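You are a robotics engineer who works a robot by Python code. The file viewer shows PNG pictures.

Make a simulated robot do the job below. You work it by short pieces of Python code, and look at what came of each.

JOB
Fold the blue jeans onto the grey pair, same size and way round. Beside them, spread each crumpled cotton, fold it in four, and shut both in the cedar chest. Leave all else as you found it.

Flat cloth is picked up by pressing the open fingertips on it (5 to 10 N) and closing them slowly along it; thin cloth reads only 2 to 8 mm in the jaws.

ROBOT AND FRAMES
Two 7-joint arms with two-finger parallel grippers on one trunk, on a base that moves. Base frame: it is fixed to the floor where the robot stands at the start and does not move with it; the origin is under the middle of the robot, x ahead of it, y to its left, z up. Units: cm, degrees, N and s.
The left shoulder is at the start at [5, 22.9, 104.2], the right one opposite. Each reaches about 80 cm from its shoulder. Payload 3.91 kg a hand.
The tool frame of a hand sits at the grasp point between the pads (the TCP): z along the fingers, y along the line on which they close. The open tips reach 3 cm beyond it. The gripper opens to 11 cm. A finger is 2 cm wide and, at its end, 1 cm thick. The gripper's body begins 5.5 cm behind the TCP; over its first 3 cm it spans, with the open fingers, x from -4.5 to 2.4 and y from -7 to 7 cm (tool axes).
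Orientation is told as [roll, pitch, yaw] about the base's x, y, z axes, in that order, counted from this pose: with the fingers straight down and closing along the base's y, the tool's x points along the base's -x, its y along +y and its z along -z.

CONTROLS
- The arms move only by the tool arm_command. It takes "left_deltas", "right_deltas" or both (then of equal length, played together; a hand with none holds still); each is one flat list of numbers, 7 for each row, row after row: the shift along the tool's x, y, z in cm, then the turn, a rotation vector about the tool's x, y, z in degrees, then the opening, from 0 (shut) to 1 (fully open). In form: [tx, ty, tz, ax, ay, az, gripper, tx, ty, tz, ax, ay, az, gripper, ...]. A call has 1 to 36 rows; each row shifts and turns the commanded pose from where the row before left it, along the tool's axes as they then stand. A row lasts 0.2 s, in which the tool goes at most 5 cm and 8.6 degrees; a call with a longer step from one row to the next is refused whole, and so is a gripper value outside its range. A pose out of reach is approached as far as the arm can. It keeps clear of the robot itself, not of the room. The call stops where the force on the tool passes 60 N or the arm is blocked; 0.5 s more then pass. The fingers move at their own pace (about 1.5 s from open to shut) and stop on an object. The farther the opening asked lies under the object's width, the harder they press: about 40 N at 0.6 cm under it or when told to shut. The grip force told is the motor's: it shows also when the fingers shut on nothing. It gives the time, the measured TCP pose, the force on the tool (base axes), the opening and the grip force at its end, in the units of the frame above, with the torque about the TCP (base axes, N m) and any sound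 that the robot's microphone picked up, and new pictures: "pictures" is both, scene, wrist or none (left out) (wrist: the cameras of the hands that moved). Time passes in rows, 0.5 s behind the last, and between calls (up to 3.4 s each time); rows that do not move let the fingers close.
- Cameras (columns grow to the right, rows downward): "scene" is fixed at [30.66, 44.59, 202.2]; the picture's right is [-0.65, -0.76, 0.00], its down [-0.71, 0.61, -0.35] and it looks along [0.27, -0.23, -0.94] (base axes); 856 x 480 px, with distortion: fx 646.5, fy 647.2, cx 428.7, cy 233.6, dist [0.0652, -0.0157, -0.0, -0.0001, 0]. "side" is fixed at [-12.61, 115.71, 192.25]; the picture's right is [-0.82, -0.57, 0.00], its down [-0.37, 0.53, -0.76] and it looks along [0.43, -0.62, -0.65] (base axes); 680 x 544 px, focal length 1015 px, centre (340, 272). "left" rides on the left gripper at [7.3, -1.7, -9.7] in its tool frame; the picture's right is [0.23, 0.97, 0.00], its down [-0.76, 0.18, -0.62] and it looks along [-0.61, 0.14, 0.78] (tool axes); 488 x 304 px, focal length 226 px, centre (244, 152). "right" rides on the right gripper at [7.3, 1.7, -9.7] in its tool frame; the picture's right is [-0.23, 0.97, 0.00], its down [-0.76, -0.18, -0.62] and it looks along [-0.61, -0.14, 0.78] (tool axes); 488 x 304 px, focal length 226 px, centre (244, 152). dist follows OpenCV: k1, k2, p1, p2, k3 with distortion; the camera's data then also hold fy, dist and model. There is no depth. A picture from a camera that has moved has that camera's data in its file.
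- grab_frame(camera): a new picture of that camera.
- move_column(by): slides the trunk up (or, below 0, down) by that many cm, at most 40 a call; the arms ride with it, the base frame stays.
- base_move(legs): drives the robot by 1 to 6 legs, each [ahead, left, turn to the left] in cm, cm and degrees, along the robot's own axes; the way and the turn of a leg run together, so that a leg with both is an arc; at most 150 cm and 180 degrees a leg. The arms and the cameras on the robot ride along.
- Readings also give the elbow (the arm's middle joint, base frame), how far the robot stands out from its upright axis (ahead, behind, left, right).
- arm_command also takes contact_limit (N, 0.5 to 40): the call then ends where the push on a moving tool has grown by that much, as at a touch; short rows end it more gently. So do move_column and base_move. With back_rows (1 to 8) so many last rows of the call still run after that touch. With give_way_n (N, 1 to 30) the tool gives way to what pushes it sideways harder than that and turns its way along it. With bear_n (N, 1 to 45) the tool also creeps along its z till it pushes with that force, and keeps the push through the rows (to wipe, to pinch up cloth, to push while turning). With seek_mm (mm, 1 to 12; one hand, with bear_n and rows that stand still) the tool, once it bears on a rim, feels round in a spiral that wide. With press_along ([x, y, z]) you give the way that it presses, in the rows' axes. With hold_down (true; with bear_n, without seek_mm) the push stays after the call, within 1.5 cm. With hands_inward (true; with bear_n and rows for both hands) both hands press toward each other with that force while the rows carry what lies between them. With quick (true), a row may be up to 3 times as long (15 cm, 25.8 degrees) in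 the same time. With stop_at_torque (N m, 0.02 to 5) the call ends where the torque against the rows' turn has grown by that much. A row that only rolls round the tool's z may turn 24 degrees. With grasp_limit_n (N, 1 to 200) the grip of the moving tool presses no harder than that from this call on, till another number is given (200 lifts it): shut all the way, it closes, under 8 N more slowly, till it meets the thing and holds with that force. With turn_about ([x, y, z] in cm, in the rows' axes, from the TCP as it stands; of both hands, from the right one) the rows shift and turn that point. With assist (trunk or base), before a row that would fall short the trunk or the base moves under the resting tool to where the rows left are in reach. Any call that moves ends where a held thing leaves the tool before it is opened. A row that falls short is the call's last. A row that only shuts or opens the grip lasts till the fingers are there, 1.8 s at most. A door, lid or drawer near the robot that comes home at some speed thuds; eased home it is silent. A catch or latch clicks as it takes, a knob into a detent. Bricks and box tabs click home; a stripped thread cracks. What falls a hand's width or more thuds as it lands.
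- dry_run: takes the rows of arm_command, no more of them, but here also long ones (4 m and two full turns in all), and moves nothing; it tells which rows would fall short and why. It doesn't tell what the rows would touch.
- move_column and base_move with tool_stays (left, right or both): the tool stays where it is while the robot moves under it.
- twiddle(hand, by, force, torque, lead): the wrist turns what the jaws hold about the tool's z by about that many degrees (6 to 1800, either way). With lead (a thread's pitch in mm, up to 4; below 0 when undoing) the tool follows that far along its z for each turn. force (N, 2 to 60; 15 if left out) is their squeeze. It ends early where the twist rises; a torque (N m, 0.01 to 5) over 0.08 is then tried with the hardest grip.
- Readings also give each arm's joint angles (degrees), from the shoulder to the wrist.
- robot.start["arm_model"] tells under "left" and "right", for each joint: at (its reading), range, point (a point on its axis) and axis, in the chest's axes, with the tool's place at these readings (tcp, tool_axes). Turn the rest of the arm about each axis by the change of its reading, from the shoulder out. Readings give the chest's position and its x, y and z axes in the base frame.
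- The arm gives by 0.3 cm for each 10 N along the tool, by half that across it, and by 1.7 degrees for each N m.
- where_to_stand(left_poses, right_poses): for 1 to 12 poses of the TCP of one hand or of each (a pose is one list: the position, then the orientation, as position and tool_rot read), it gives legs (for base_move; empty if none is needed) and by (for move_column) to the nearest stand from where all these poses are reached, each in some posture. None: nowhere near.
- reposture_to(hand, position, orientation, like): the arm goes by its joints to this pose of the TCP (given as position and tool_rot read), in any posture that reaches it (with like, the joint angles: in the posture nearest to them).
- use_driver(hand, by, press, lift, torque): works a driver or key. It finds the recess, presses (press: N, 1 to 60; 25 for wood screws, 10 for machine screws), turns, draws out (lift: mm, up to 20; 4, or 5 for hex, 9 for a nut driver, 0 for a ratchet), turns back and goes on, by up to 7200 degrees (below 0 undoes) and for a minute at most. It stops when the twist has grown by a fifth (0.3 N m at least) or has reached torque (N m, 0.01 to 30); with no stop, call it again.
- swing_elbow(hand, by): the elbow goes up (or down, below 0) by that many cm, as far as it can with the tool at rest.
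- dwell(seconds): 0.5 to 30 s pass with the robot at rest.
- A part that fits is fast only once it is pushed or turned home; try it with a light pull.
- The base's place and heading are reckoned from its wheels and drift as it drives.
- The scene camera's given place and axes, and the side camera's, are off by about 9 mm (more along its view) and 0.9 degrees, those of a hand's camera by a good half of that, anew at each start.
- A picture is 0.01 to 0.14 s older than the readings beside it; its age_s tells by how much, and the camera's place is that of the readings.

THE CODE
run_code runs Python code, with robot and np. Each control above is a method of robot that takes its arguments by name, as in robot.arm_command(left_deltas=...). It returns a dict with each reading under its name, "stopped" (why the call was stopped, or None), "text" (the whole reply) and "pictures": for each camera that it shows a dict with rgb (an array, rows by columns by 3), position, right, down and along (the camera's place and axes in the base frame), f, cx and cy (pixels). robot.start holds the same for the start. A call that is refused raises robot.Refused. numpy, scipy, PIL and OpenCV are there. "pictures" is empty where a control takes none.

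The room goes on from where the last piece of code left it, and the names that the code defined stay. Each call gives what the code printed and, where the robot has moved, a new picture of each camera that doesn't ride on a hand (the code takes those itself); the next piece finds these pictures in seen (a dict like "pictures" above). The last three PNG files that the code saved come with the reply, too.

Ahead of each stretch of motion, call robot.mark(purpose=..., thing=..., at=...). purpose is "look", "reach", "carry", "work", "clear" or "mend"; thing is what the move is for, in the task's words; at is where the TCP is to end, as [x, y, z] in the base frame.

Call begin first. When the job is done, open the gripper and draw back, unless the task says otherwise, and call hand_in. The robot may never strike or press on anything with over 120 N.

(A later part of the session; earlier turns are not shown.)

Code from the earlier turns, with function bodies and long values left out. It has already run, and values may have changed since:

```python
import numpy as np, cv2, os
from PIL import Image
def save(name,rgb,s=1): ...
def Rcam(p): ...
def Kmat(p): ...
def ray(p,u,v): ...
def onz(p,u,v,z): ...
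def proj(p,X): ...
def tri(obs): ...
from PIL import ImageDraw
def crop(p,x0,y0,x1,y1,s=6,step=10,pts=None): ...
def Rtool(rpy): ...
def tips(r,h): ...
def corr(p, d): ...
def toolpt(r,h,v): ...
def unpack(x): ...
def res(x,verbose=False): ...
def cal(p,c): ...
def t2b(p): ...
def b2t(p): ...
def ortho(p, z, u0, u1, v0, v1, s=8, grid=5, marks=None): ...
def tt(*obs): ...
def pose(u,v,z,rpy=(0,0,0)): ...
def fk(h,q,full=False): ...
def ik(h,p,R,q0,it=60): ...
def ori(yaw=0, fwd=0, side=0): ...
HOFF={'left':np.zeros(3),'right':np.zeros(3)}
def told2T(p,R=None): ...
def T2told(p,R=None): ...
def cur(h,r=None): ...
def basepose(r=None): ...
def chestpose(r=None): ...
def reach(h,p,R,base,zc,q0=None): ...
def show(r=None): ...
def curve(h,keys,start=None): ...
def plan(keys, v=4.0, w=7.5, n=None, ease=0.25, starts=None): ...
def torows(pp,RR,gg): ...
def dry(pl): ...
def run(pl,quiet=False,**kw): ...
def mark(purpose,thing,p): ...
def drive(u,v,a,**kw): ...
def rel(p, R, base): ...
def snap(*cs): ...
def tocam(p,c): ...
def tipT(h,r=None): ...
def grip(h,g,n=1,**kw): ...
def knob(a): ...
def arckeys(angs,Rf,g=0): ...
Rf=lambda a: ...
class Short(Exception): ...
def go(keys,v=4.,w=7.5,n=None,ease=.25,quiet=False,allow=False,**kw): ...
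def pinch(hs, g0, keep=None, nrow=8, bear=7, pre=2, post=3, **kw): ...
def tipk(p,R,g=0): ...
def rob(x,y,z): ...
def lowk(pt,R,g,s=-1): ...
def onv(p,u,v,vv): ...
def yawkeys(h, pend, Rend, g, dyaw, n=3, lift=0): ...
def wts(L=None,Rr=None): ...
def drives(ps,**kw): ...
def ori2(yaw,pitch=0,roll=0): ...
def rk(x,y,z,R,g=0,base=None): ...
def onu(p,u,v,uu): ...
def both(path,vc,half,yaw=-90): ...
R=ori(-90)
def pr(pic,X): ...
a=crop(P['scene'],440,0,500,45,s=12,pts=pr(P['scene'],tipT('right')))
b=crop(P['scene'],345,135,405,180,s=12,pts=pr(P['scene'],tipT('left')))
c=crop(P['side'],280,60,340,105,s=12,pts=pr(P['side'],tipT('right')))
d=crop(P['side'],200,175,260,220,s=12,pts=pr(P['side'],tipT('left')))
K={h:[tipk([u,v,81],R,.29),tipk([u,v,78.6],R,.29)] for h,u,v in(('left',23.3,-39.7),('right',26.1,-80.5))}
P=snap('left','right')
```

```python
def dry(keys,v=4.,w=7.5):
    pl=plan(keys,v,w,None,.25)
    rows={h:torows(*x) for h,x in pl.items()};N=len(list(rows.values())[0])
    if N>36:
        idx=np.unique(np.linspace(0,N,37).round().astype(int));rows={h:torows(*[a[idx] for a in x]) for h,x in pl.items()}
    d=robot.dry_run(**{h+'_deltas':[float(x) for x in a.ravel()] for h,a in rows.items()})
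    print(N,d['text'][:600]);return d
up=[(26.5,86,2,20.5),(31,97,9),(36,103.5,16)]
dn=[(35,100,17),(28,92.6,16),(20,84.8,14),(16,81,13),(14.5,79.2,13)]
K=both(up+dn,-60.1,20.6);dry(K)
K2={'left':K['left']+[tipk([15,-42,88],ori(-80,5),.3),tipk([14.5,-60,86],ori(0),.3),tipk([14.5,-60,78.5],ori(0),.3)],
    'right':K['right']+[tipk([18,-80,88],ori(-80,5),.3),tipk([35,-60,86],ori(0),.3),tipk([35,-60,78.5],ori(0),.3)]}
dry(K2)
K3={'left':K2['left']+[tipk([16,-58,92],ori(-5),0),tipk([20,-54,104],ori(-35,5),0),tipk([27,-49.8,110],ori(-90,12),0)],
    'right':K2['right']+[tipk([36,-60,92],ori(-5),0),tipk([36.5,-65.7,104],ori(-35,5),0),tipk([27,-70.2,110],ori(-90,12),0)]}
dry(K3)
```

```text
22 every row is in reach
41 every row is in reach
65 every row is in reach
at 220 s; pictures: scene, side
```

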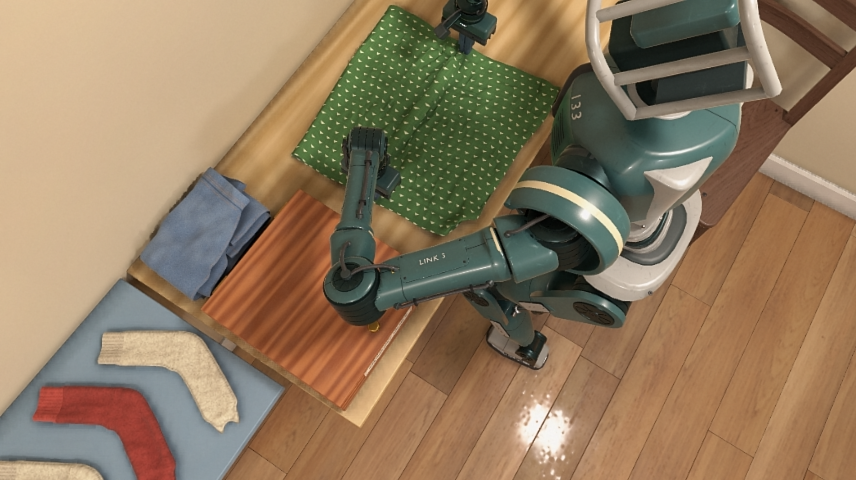

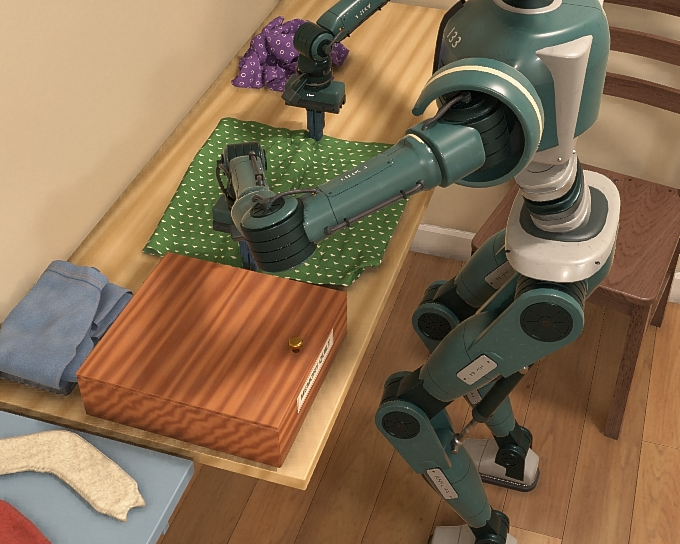

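```python
mark('work','green cotton',(36,-39.6,106))
K=both(up,-60.1,20.55)
K['left'][0]=tipk([25,-39.65,86],ori(-90,2));K['right'][0]=tipk([27,-80.55,86],ori(-90,2))
go(K,v=2.8,ease=.3)
P=snap('left','right','scene','side')
save('a.png',np.hstack([P['left']['rgb'],P['right']['rgb']]),2)
crop(P['side'],120,0,440,320,s=3,step=40).save('b.png')
crop(P['scene'],260,0,560,240,s=4,step=40).save('c.png')
```

```text
t 223.0 stopped: None base [-18.6 -60.2   0.3] chest z 114.56
  left [ 35.21 -39.51 106.29] z [ 0.28  0.   -0.96] y [ 0.96 -0.    0.28] F [-0.1 -0.2  0. ] open 0.16 grip 39.9 q [96.8, 42.8, -81.4, 93.4, 83.4, -92.6, -40.4] elb [ 10. -17. 118.]
  right [ 35.25 -80.6  106.29] z [ 0.27 -0.   -0.96] y [0.96 0.   0.27] F [0.2 0.5 0. ] open 0.16 grip 40.2 q [106.0, 42.7, -94.3, 93.7, -90.3, 86.0, -38.6] elb [  10. -102.  121.]
  left joints allow a turn about the tool's z of [130.0, -210.0]
  right joints allow a turn about the tool's z of [210.0, -130.0]
  stops so far 1
at 224 s; pictures: scene, side, a.png, b.png, c.png
```

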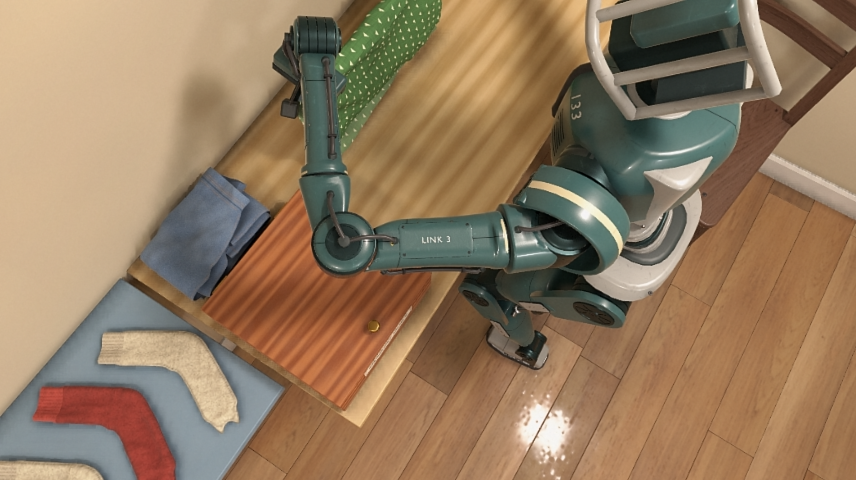

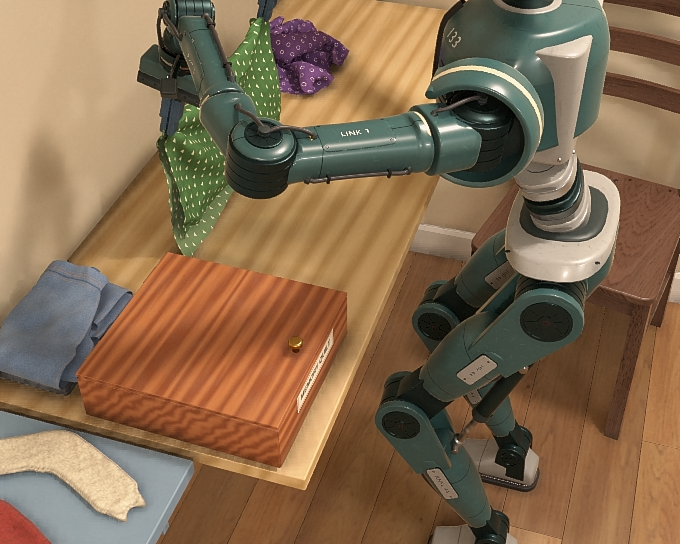

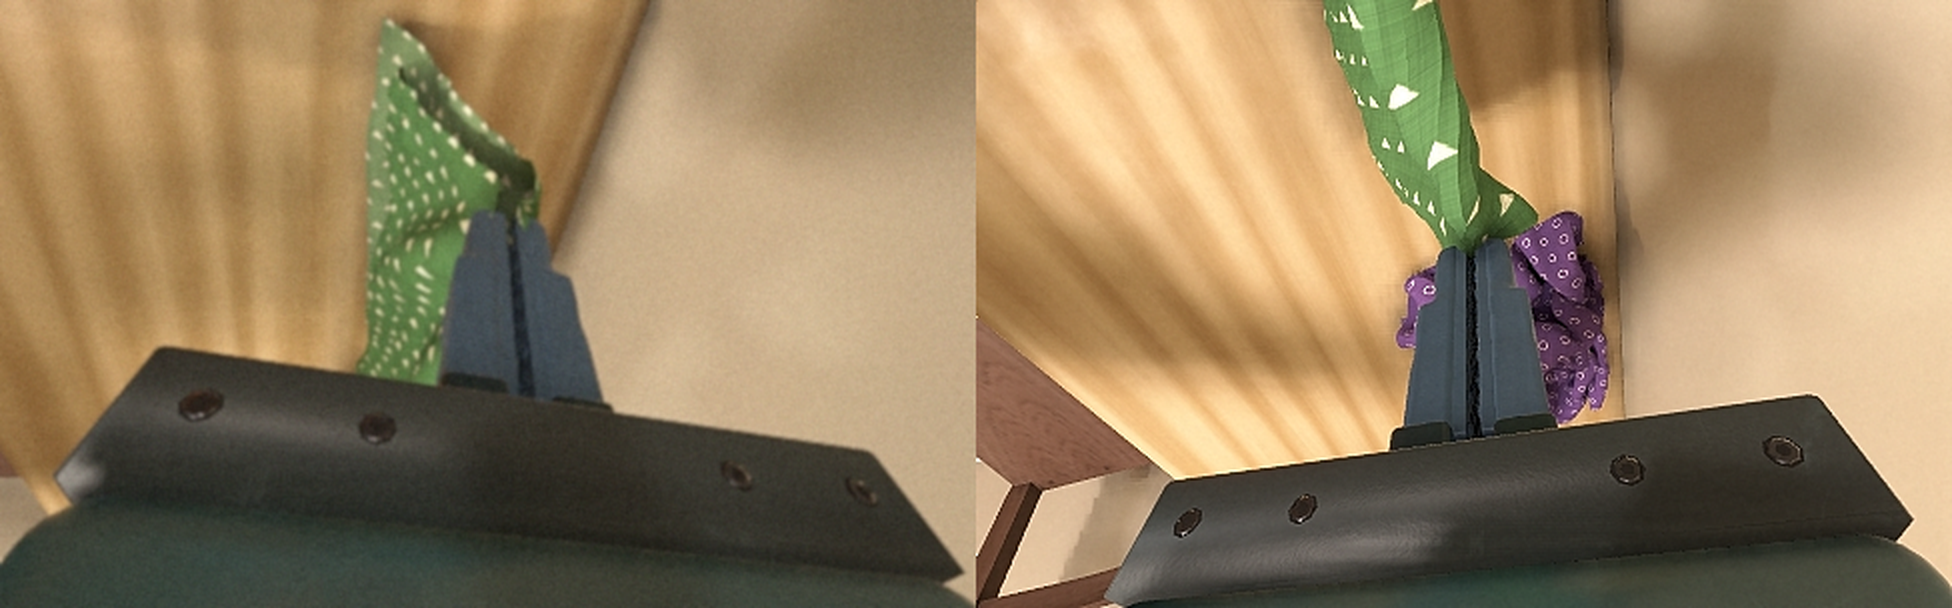

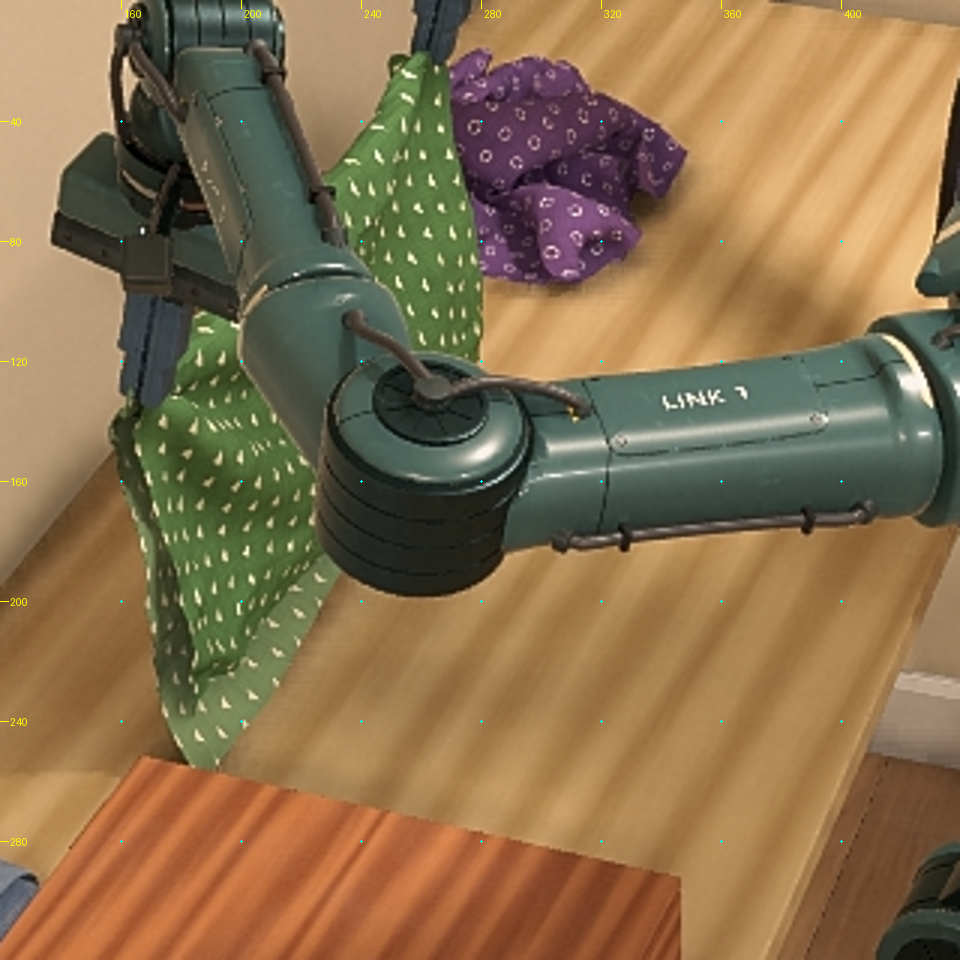

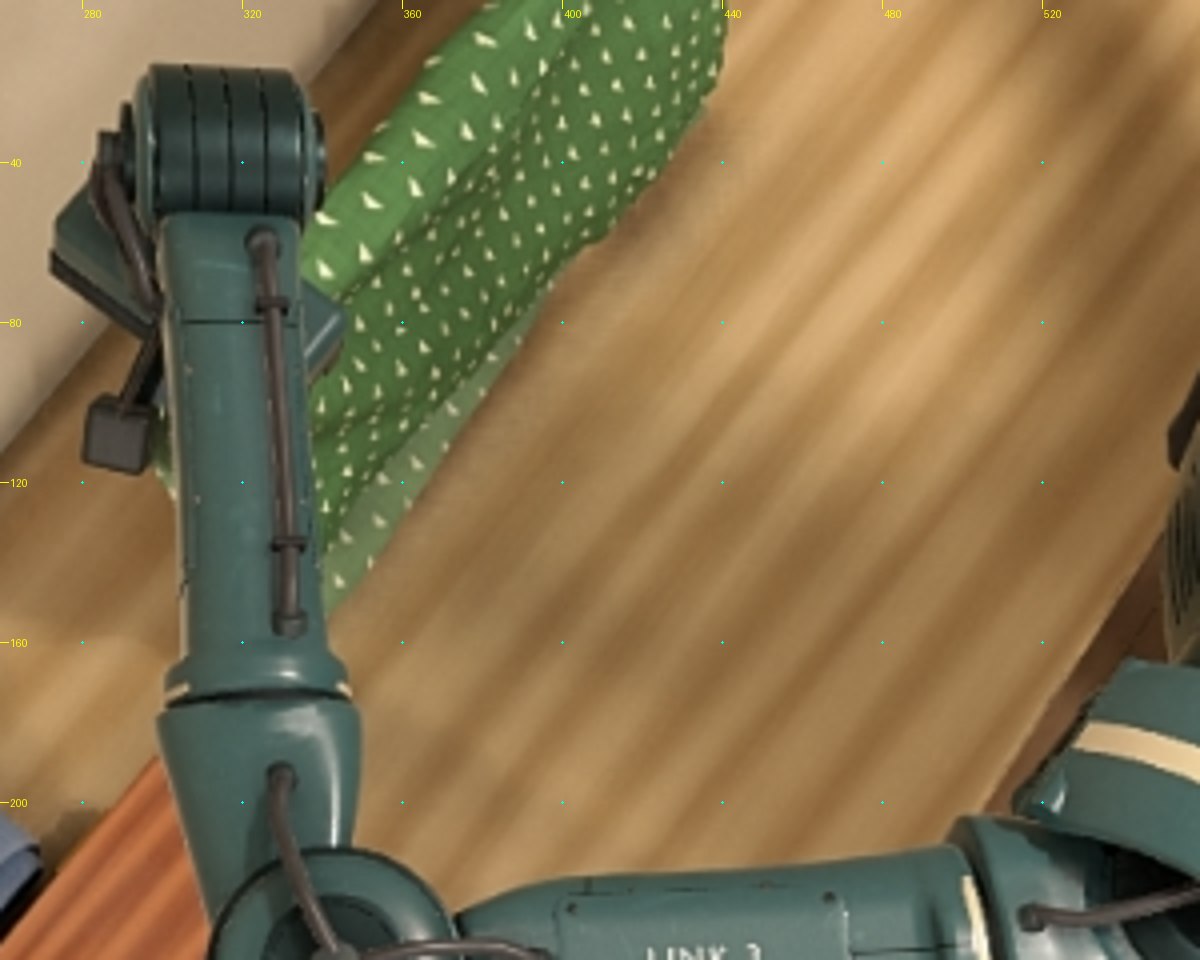

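```python
crop(P['left'],165,0,285,130,s=8).save('a.png')
crop(P['side'],150,120,250,265,s=7).save('b.png')
crop(P['scene'],330,0,450,160,s=6).save('c.png')
```

```text
at 224 s; pictures: a.png, b.png, c.png
```

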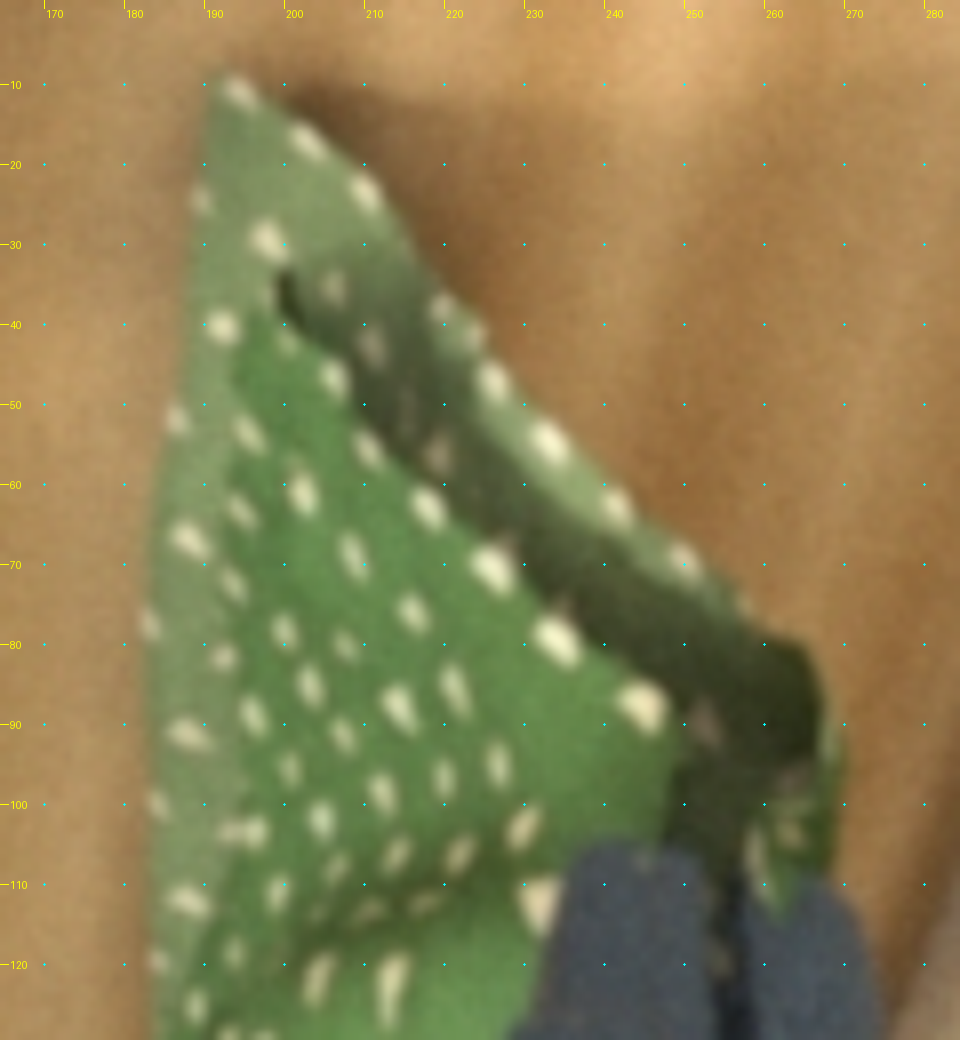

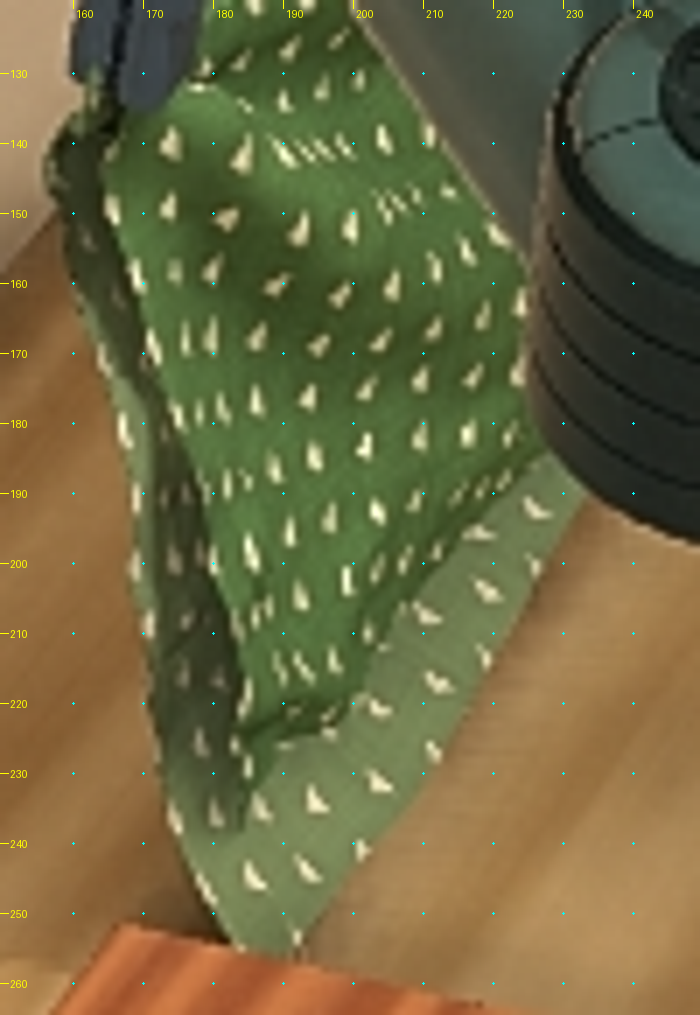

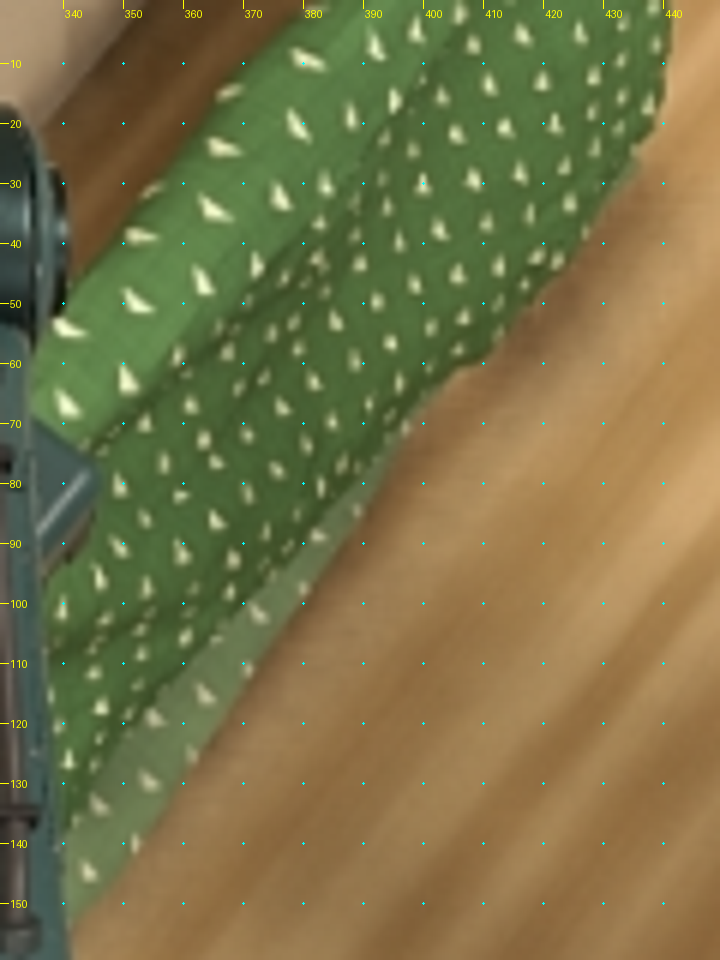

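```python
L,S,Cc=P['left'],P['side'],P['scene']
for n,a,b in(('far tri1',(198,29.5),(186,245)),('far edge0',(203,17),(179,247)),('far edge2',(210,23.5),(174.5,237)),('near tip',(199,33),(183.5,238)),('kink',(201,41),(183.5,225)),('far bottom 1',(189.5,24.5),(192,253.5)),('far bottom 3',(186.5,52),(201,241)),('far bottom5',(183,77.5),(211.5,227)),('near e',(244.5,88),(165.5,149.5)),('near e2',(234,79),(169,159))):
    print(n,tt((L,*a),(S,*b)))
for n,a,b in(('b5',(352,140),(211.5,227)),('b5',(361.5,125),(211.5,227)),('b7',(361.5,125),(219,213.5)),('b7',(371,111),(219,213.5))):
    print(n,tt((Cc,*a),(S,*b)))
```

```text
far tri1 (array([ 35.7, -39.6,  80. ]), [0.17, 0.17])
far edge0 (array([ 36.1, -37.8,  80.8]), [0.2, 0.2])
far edge2 (array([ 36.8, -38.1,  82.7]), [0.23, 0.23])
near tip (array([ 35.8, -39.6,  81.5]), [0.34, 0.34])
kink (array([ 35.7, -39.9,  84.2]), [0.29, 0.29])
far bottom 1 (array([ 34.7, -39.5,  78.4]), [0.16, 0.16])
far bottom 3 (array([ 34.6, -43.3,  78.3]), [0.21, 0.21])
far bottom5 (array([ 34.3, -47.3,  78.6]), [0.17, 0.17])
near e (array([ 36.4, -38.6, 100.4]), [0.24, 0.24])
near e2 (array([ 36.1, -38.7,  98.5]), [0.24, 0.24])
b5 (array([ 34.9, -47.9,  77.9]), [0.02, 0.02])
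b5 (array([ 37.9, -54.5,  72.1]), [0.41, 0.41])
b7 (array([ 35.2, -52.1,  77.8]), [0.01, 0.01])
b7 (array([ 38.1, -58.7,  72.2]), [0.43, 0.43])
at 224 s; pictures: none, as the robot has not moved
```

```python
mark('work','green cotton',(38,-39.4,112))
go(both([(39,109.5,20)],-60.1,20.8),v=3,ease=.2)
P=snap('left','right','scene','side')
crop(P['left'],145,0,305,190,s=5).save('a.png')
crop(P['side'],120,0,300,265,s=4,step=20).save('b.png')
crop(P['scene'],270,0,450,160,s=6).save('c.png')
```

```text
t 225.0 stopped: None base [-18.6 -60.2   0.3] chest z 114.61
  left [ 37.99 -39.32 112.37] z [ 0.34 -0.   -0.94] y [0.94 0.   0.34] F [ 0.1 -0.4 -0.1] open 0.16 grip 39.9 q [102.5, 38.9, -79.9, 84.8, 83.8, -94.5, -45.2] elb [ 11. -19. 120.]
  right [ 38.02 -80.96 112.41] z [ 0.34  0.   -0.94] y [0.94 0.   0.34] F [ 0.6  0.9 -0.1] open 0.16 grip 39.9 q [110.2, 39.3, -91.5, 85.2, -89.8, 88.8, -43.9] elb [  10. -101.  123.]
  left joints allow a turn about the tool's z of [120.0, -220.0]
  right joints allow a turn about the tool's z of [210.0, -120.0]
  stops so far 1
at 227 s; pictures: scene, side, a.png, b.png, c.png
```

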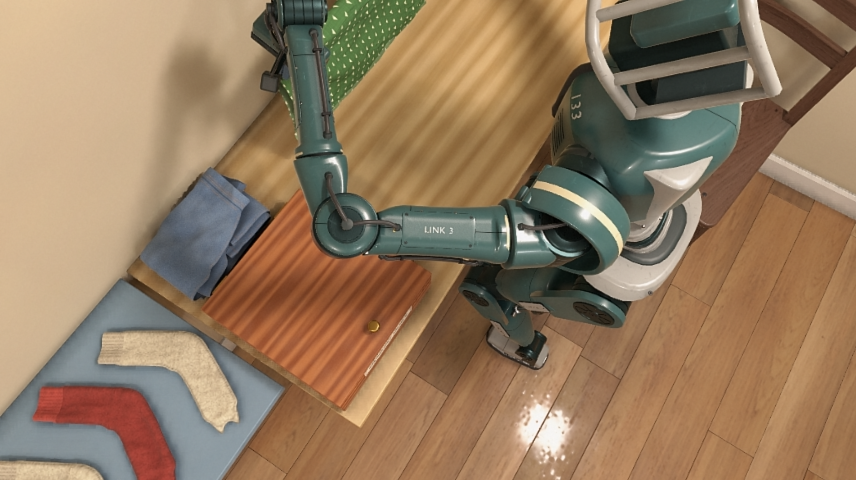

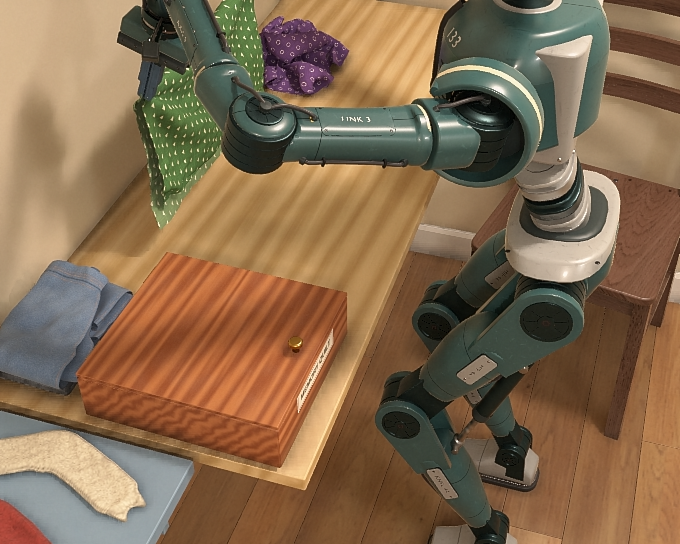

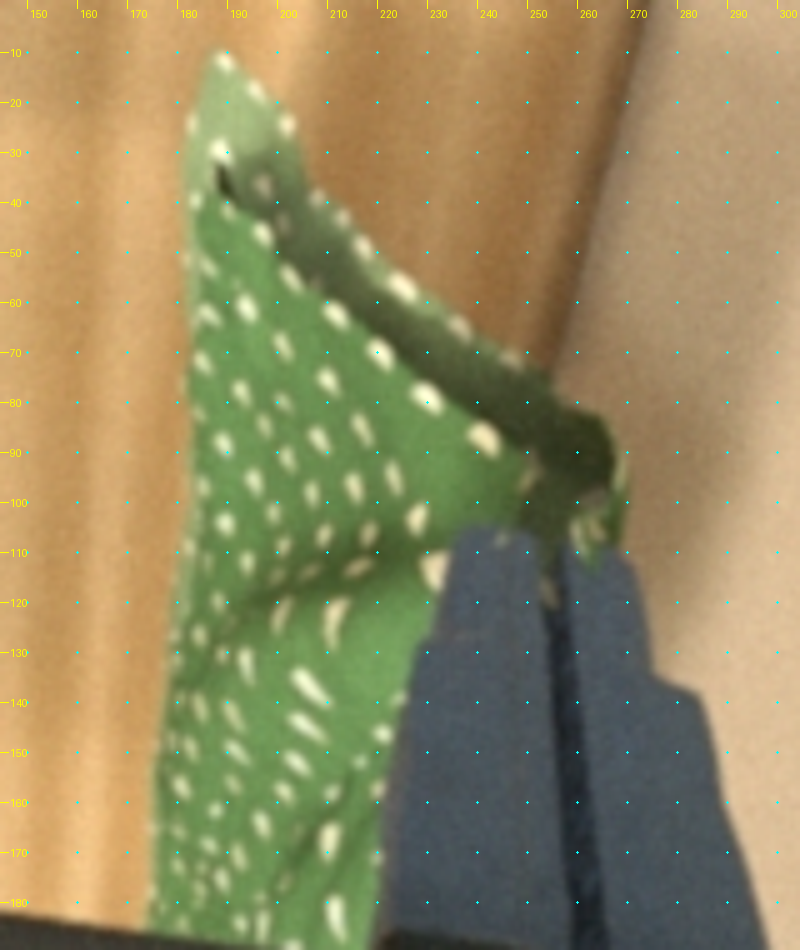

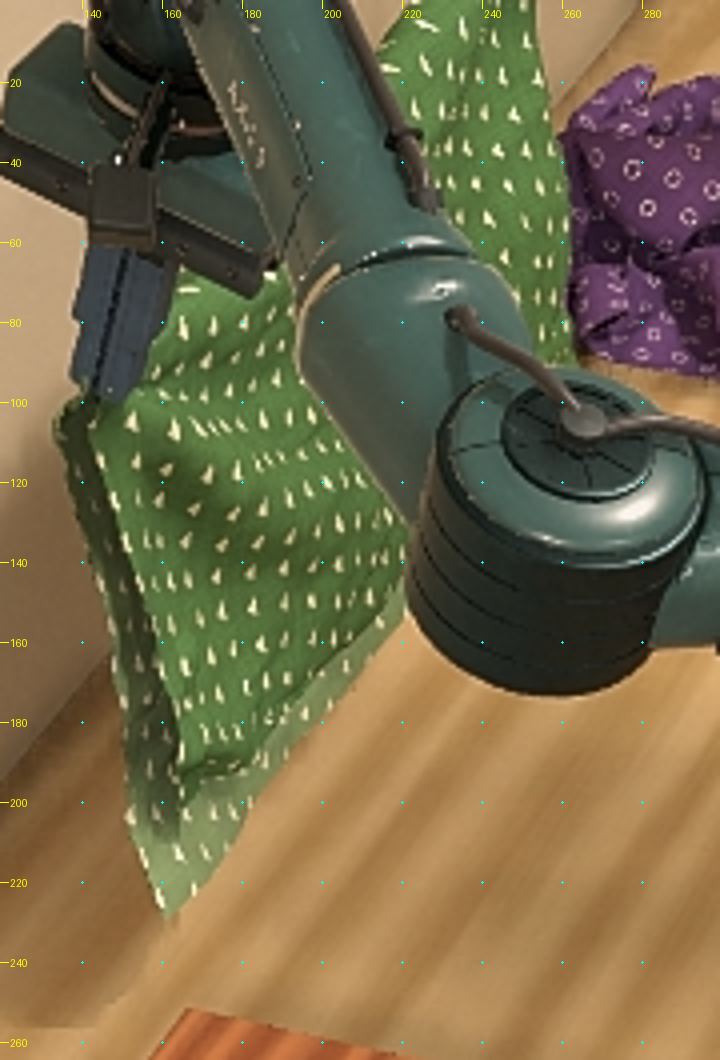

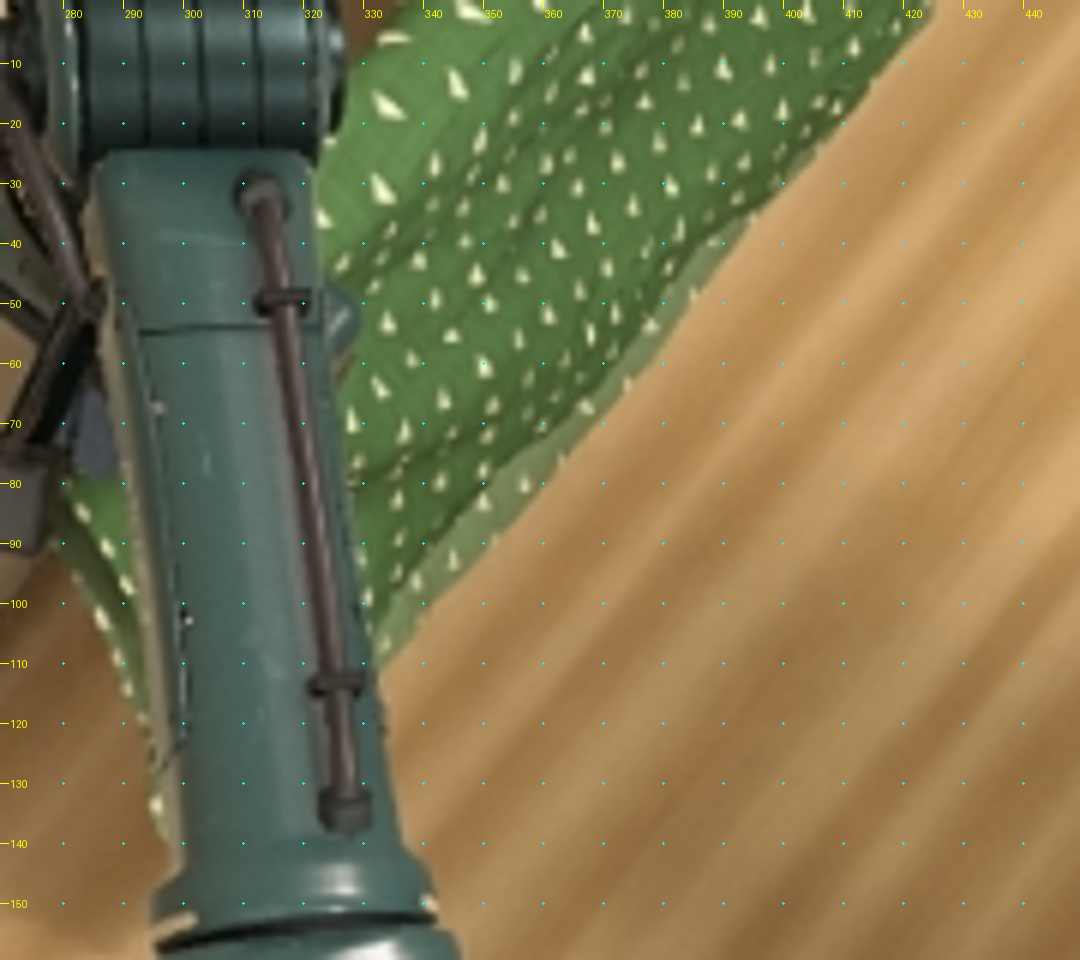

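```python
L,S,Cc=P['left'],P['side'],P['scene']
for n,a,b in(('far corner',(188,9.5),(161,229)),('far tri1',(188.5,29.5),(164.5,213)),('far edge2',(202,24.5),(152,203.5)),('near tip',(188.5,32.5),(163.5,210)),('kink',(190,41),(163.5,194)),('near e',(241.5,87.5),(144,114.5)),('near e2',(230,79),(148.5,124))):
    print(n,tt((L,*a),(S,*b)))
def vplane(p,u0,v0,v1,z0,z1,s=16):
    W=int((v1-v0)*s);H=int((z1-z0)*s)
    vv,zz=np.meshgrid(v1-(np.arange(W)+.5)/s,z1-(np.arange(H)+.5)/s)
    uv=np.nan_to_num(proj(p,t2b(np.stack([np.full_like(vv,u0),vv,zz],-1))),nan=-99).astype(np.float32)
    im=Image.fromarray(cv2.remap(p['rgb'],uv[...,0],uv[...,1],cv2.INTER_CUBIC));d=ImageDraw.Draw(im)
    for v in np.arange(np.ceil(v0/5)*5,v1,5):
        d.text(((v1-v)*s-8,0),'%d'%v,fill=(255,255,0))
        for z in np.arange(np.ceil(z0/2)*2,z1,2):
            x,y=(v1-v)*s,(z1-z)*s;d.ellipse([x-1,y-1,x+1,y+1],fill=(0,255,255));d.text((0,y-5),'%d'%z,fill=(255,255,0))
    return im
Image.fromarray(np.vstack([np.array(vplane(S,38.6,-88,-32,78,114)),np.array(vplane(Cc,38.6,-88,-32,78,114))])).save('a.png')
save('b.png',np.hstack([P['left']['rgb'],P['right']['rgb']]),2)
```

```text
far corner (array([ 39.1, -37.7,  84.2]), [0.13, 0.13])
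far tri1 (array([ 39. , -39.7,  86.2]), [0.19, 0.19])
far edge2 (array([ 40.2, -38.2,  89. ]), [0.27, 0.27])
near tip (array([ 39.1, -39.9,  86.7]), [0.33, 0.33])
kink (array([ 38.7, -40. ,  90.1]), [0.33, 0.33])
near e (array([ 39.3, -38.4, 106.5]), [0.21, 0.21])
near e2 (array([ 38.9, -38.6, 104.7]), [0.14, 0.14])
at 227 s; pictures: a.png, b.png
```

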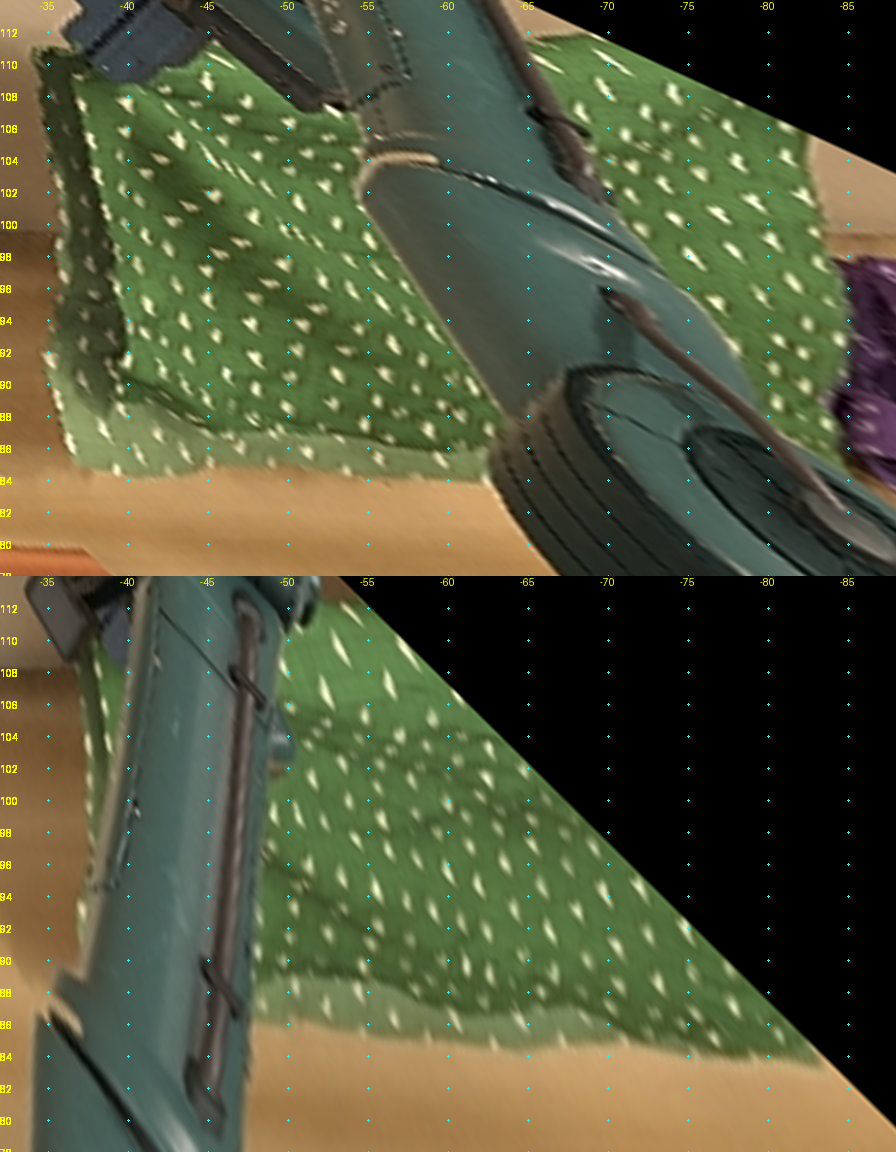

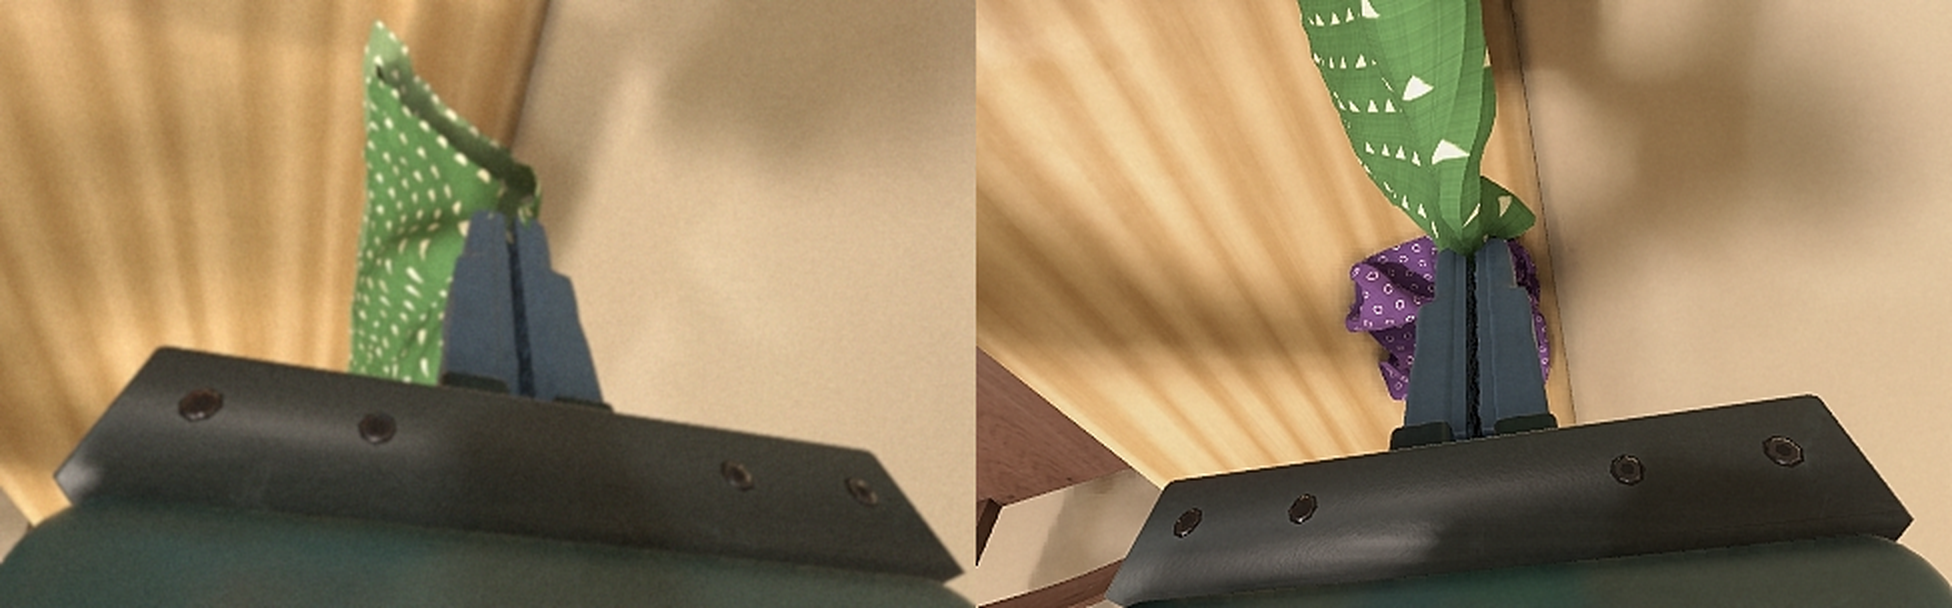

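```python
mark('work','green cotton',(37.5,-39.4,82.2))
K=both([(25,108.5,10),(12,106.5,0),(10.5,105.3,-2),(12.6,102.6,-4),(20,95.7,-8),(29.5,86.5,-10),(35.2,81.2,-10),(37.2,79.1,-10)],-60.1,20.75)
dry(K)
K1={h:k[:3] for h,k in K.items()};K2={h:k[3:] for h,k in K.items()}
go(K1,v=3.5,ease=.4,quiet=True)
go(K2,v=2.8,ease=.2)
P=snap('left','right','scene','side')
ortho(P['scene'],77.8,0,56,-92,-30,s=14).save('a.png')
save('b.png',np.hstack([P['left']['rgb'],P['right']['rgb']]),2)
ortho(P['side'],77.8,0,56,-92,-30,s=14).save('c.png')
```

```text
22 every row is in reach
t 234.5 stopped: None base [-18.6 -60.2   0.3] chest z 114.6
  left [ 37.77 -39.33  81.97] z [-0.18  0.   -0.98] y [ 0.98  0.   -0.18] F [ 0.  -0.3  0.2] open 0.16 grip 40.3 q [76.2, 23.7, -91.0, 52.3, 88.6, -86.1, -61.7] elb [ 14. -26. 108.]
  right [ 37.69 -80.84  81.98] z [-0.17  0.   -0.99] y [ 0.99 -0.   -0.17] F [-0.1  0.3  0.4] open 0.16 grip 40.1 q [80.7, 24.1, -101.2, 54.2, -82.9, 81.3, -60.0] elb [ 15. -94. 110.]
  left joints allow a turn about the tool's z of [110.0, -230.0]
  right joints allow a turn about the tool's z of [230.0, -110.0]
  stops so far 1
at 235 s; pictures: scene, side, a.png, b.png, c.png
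```

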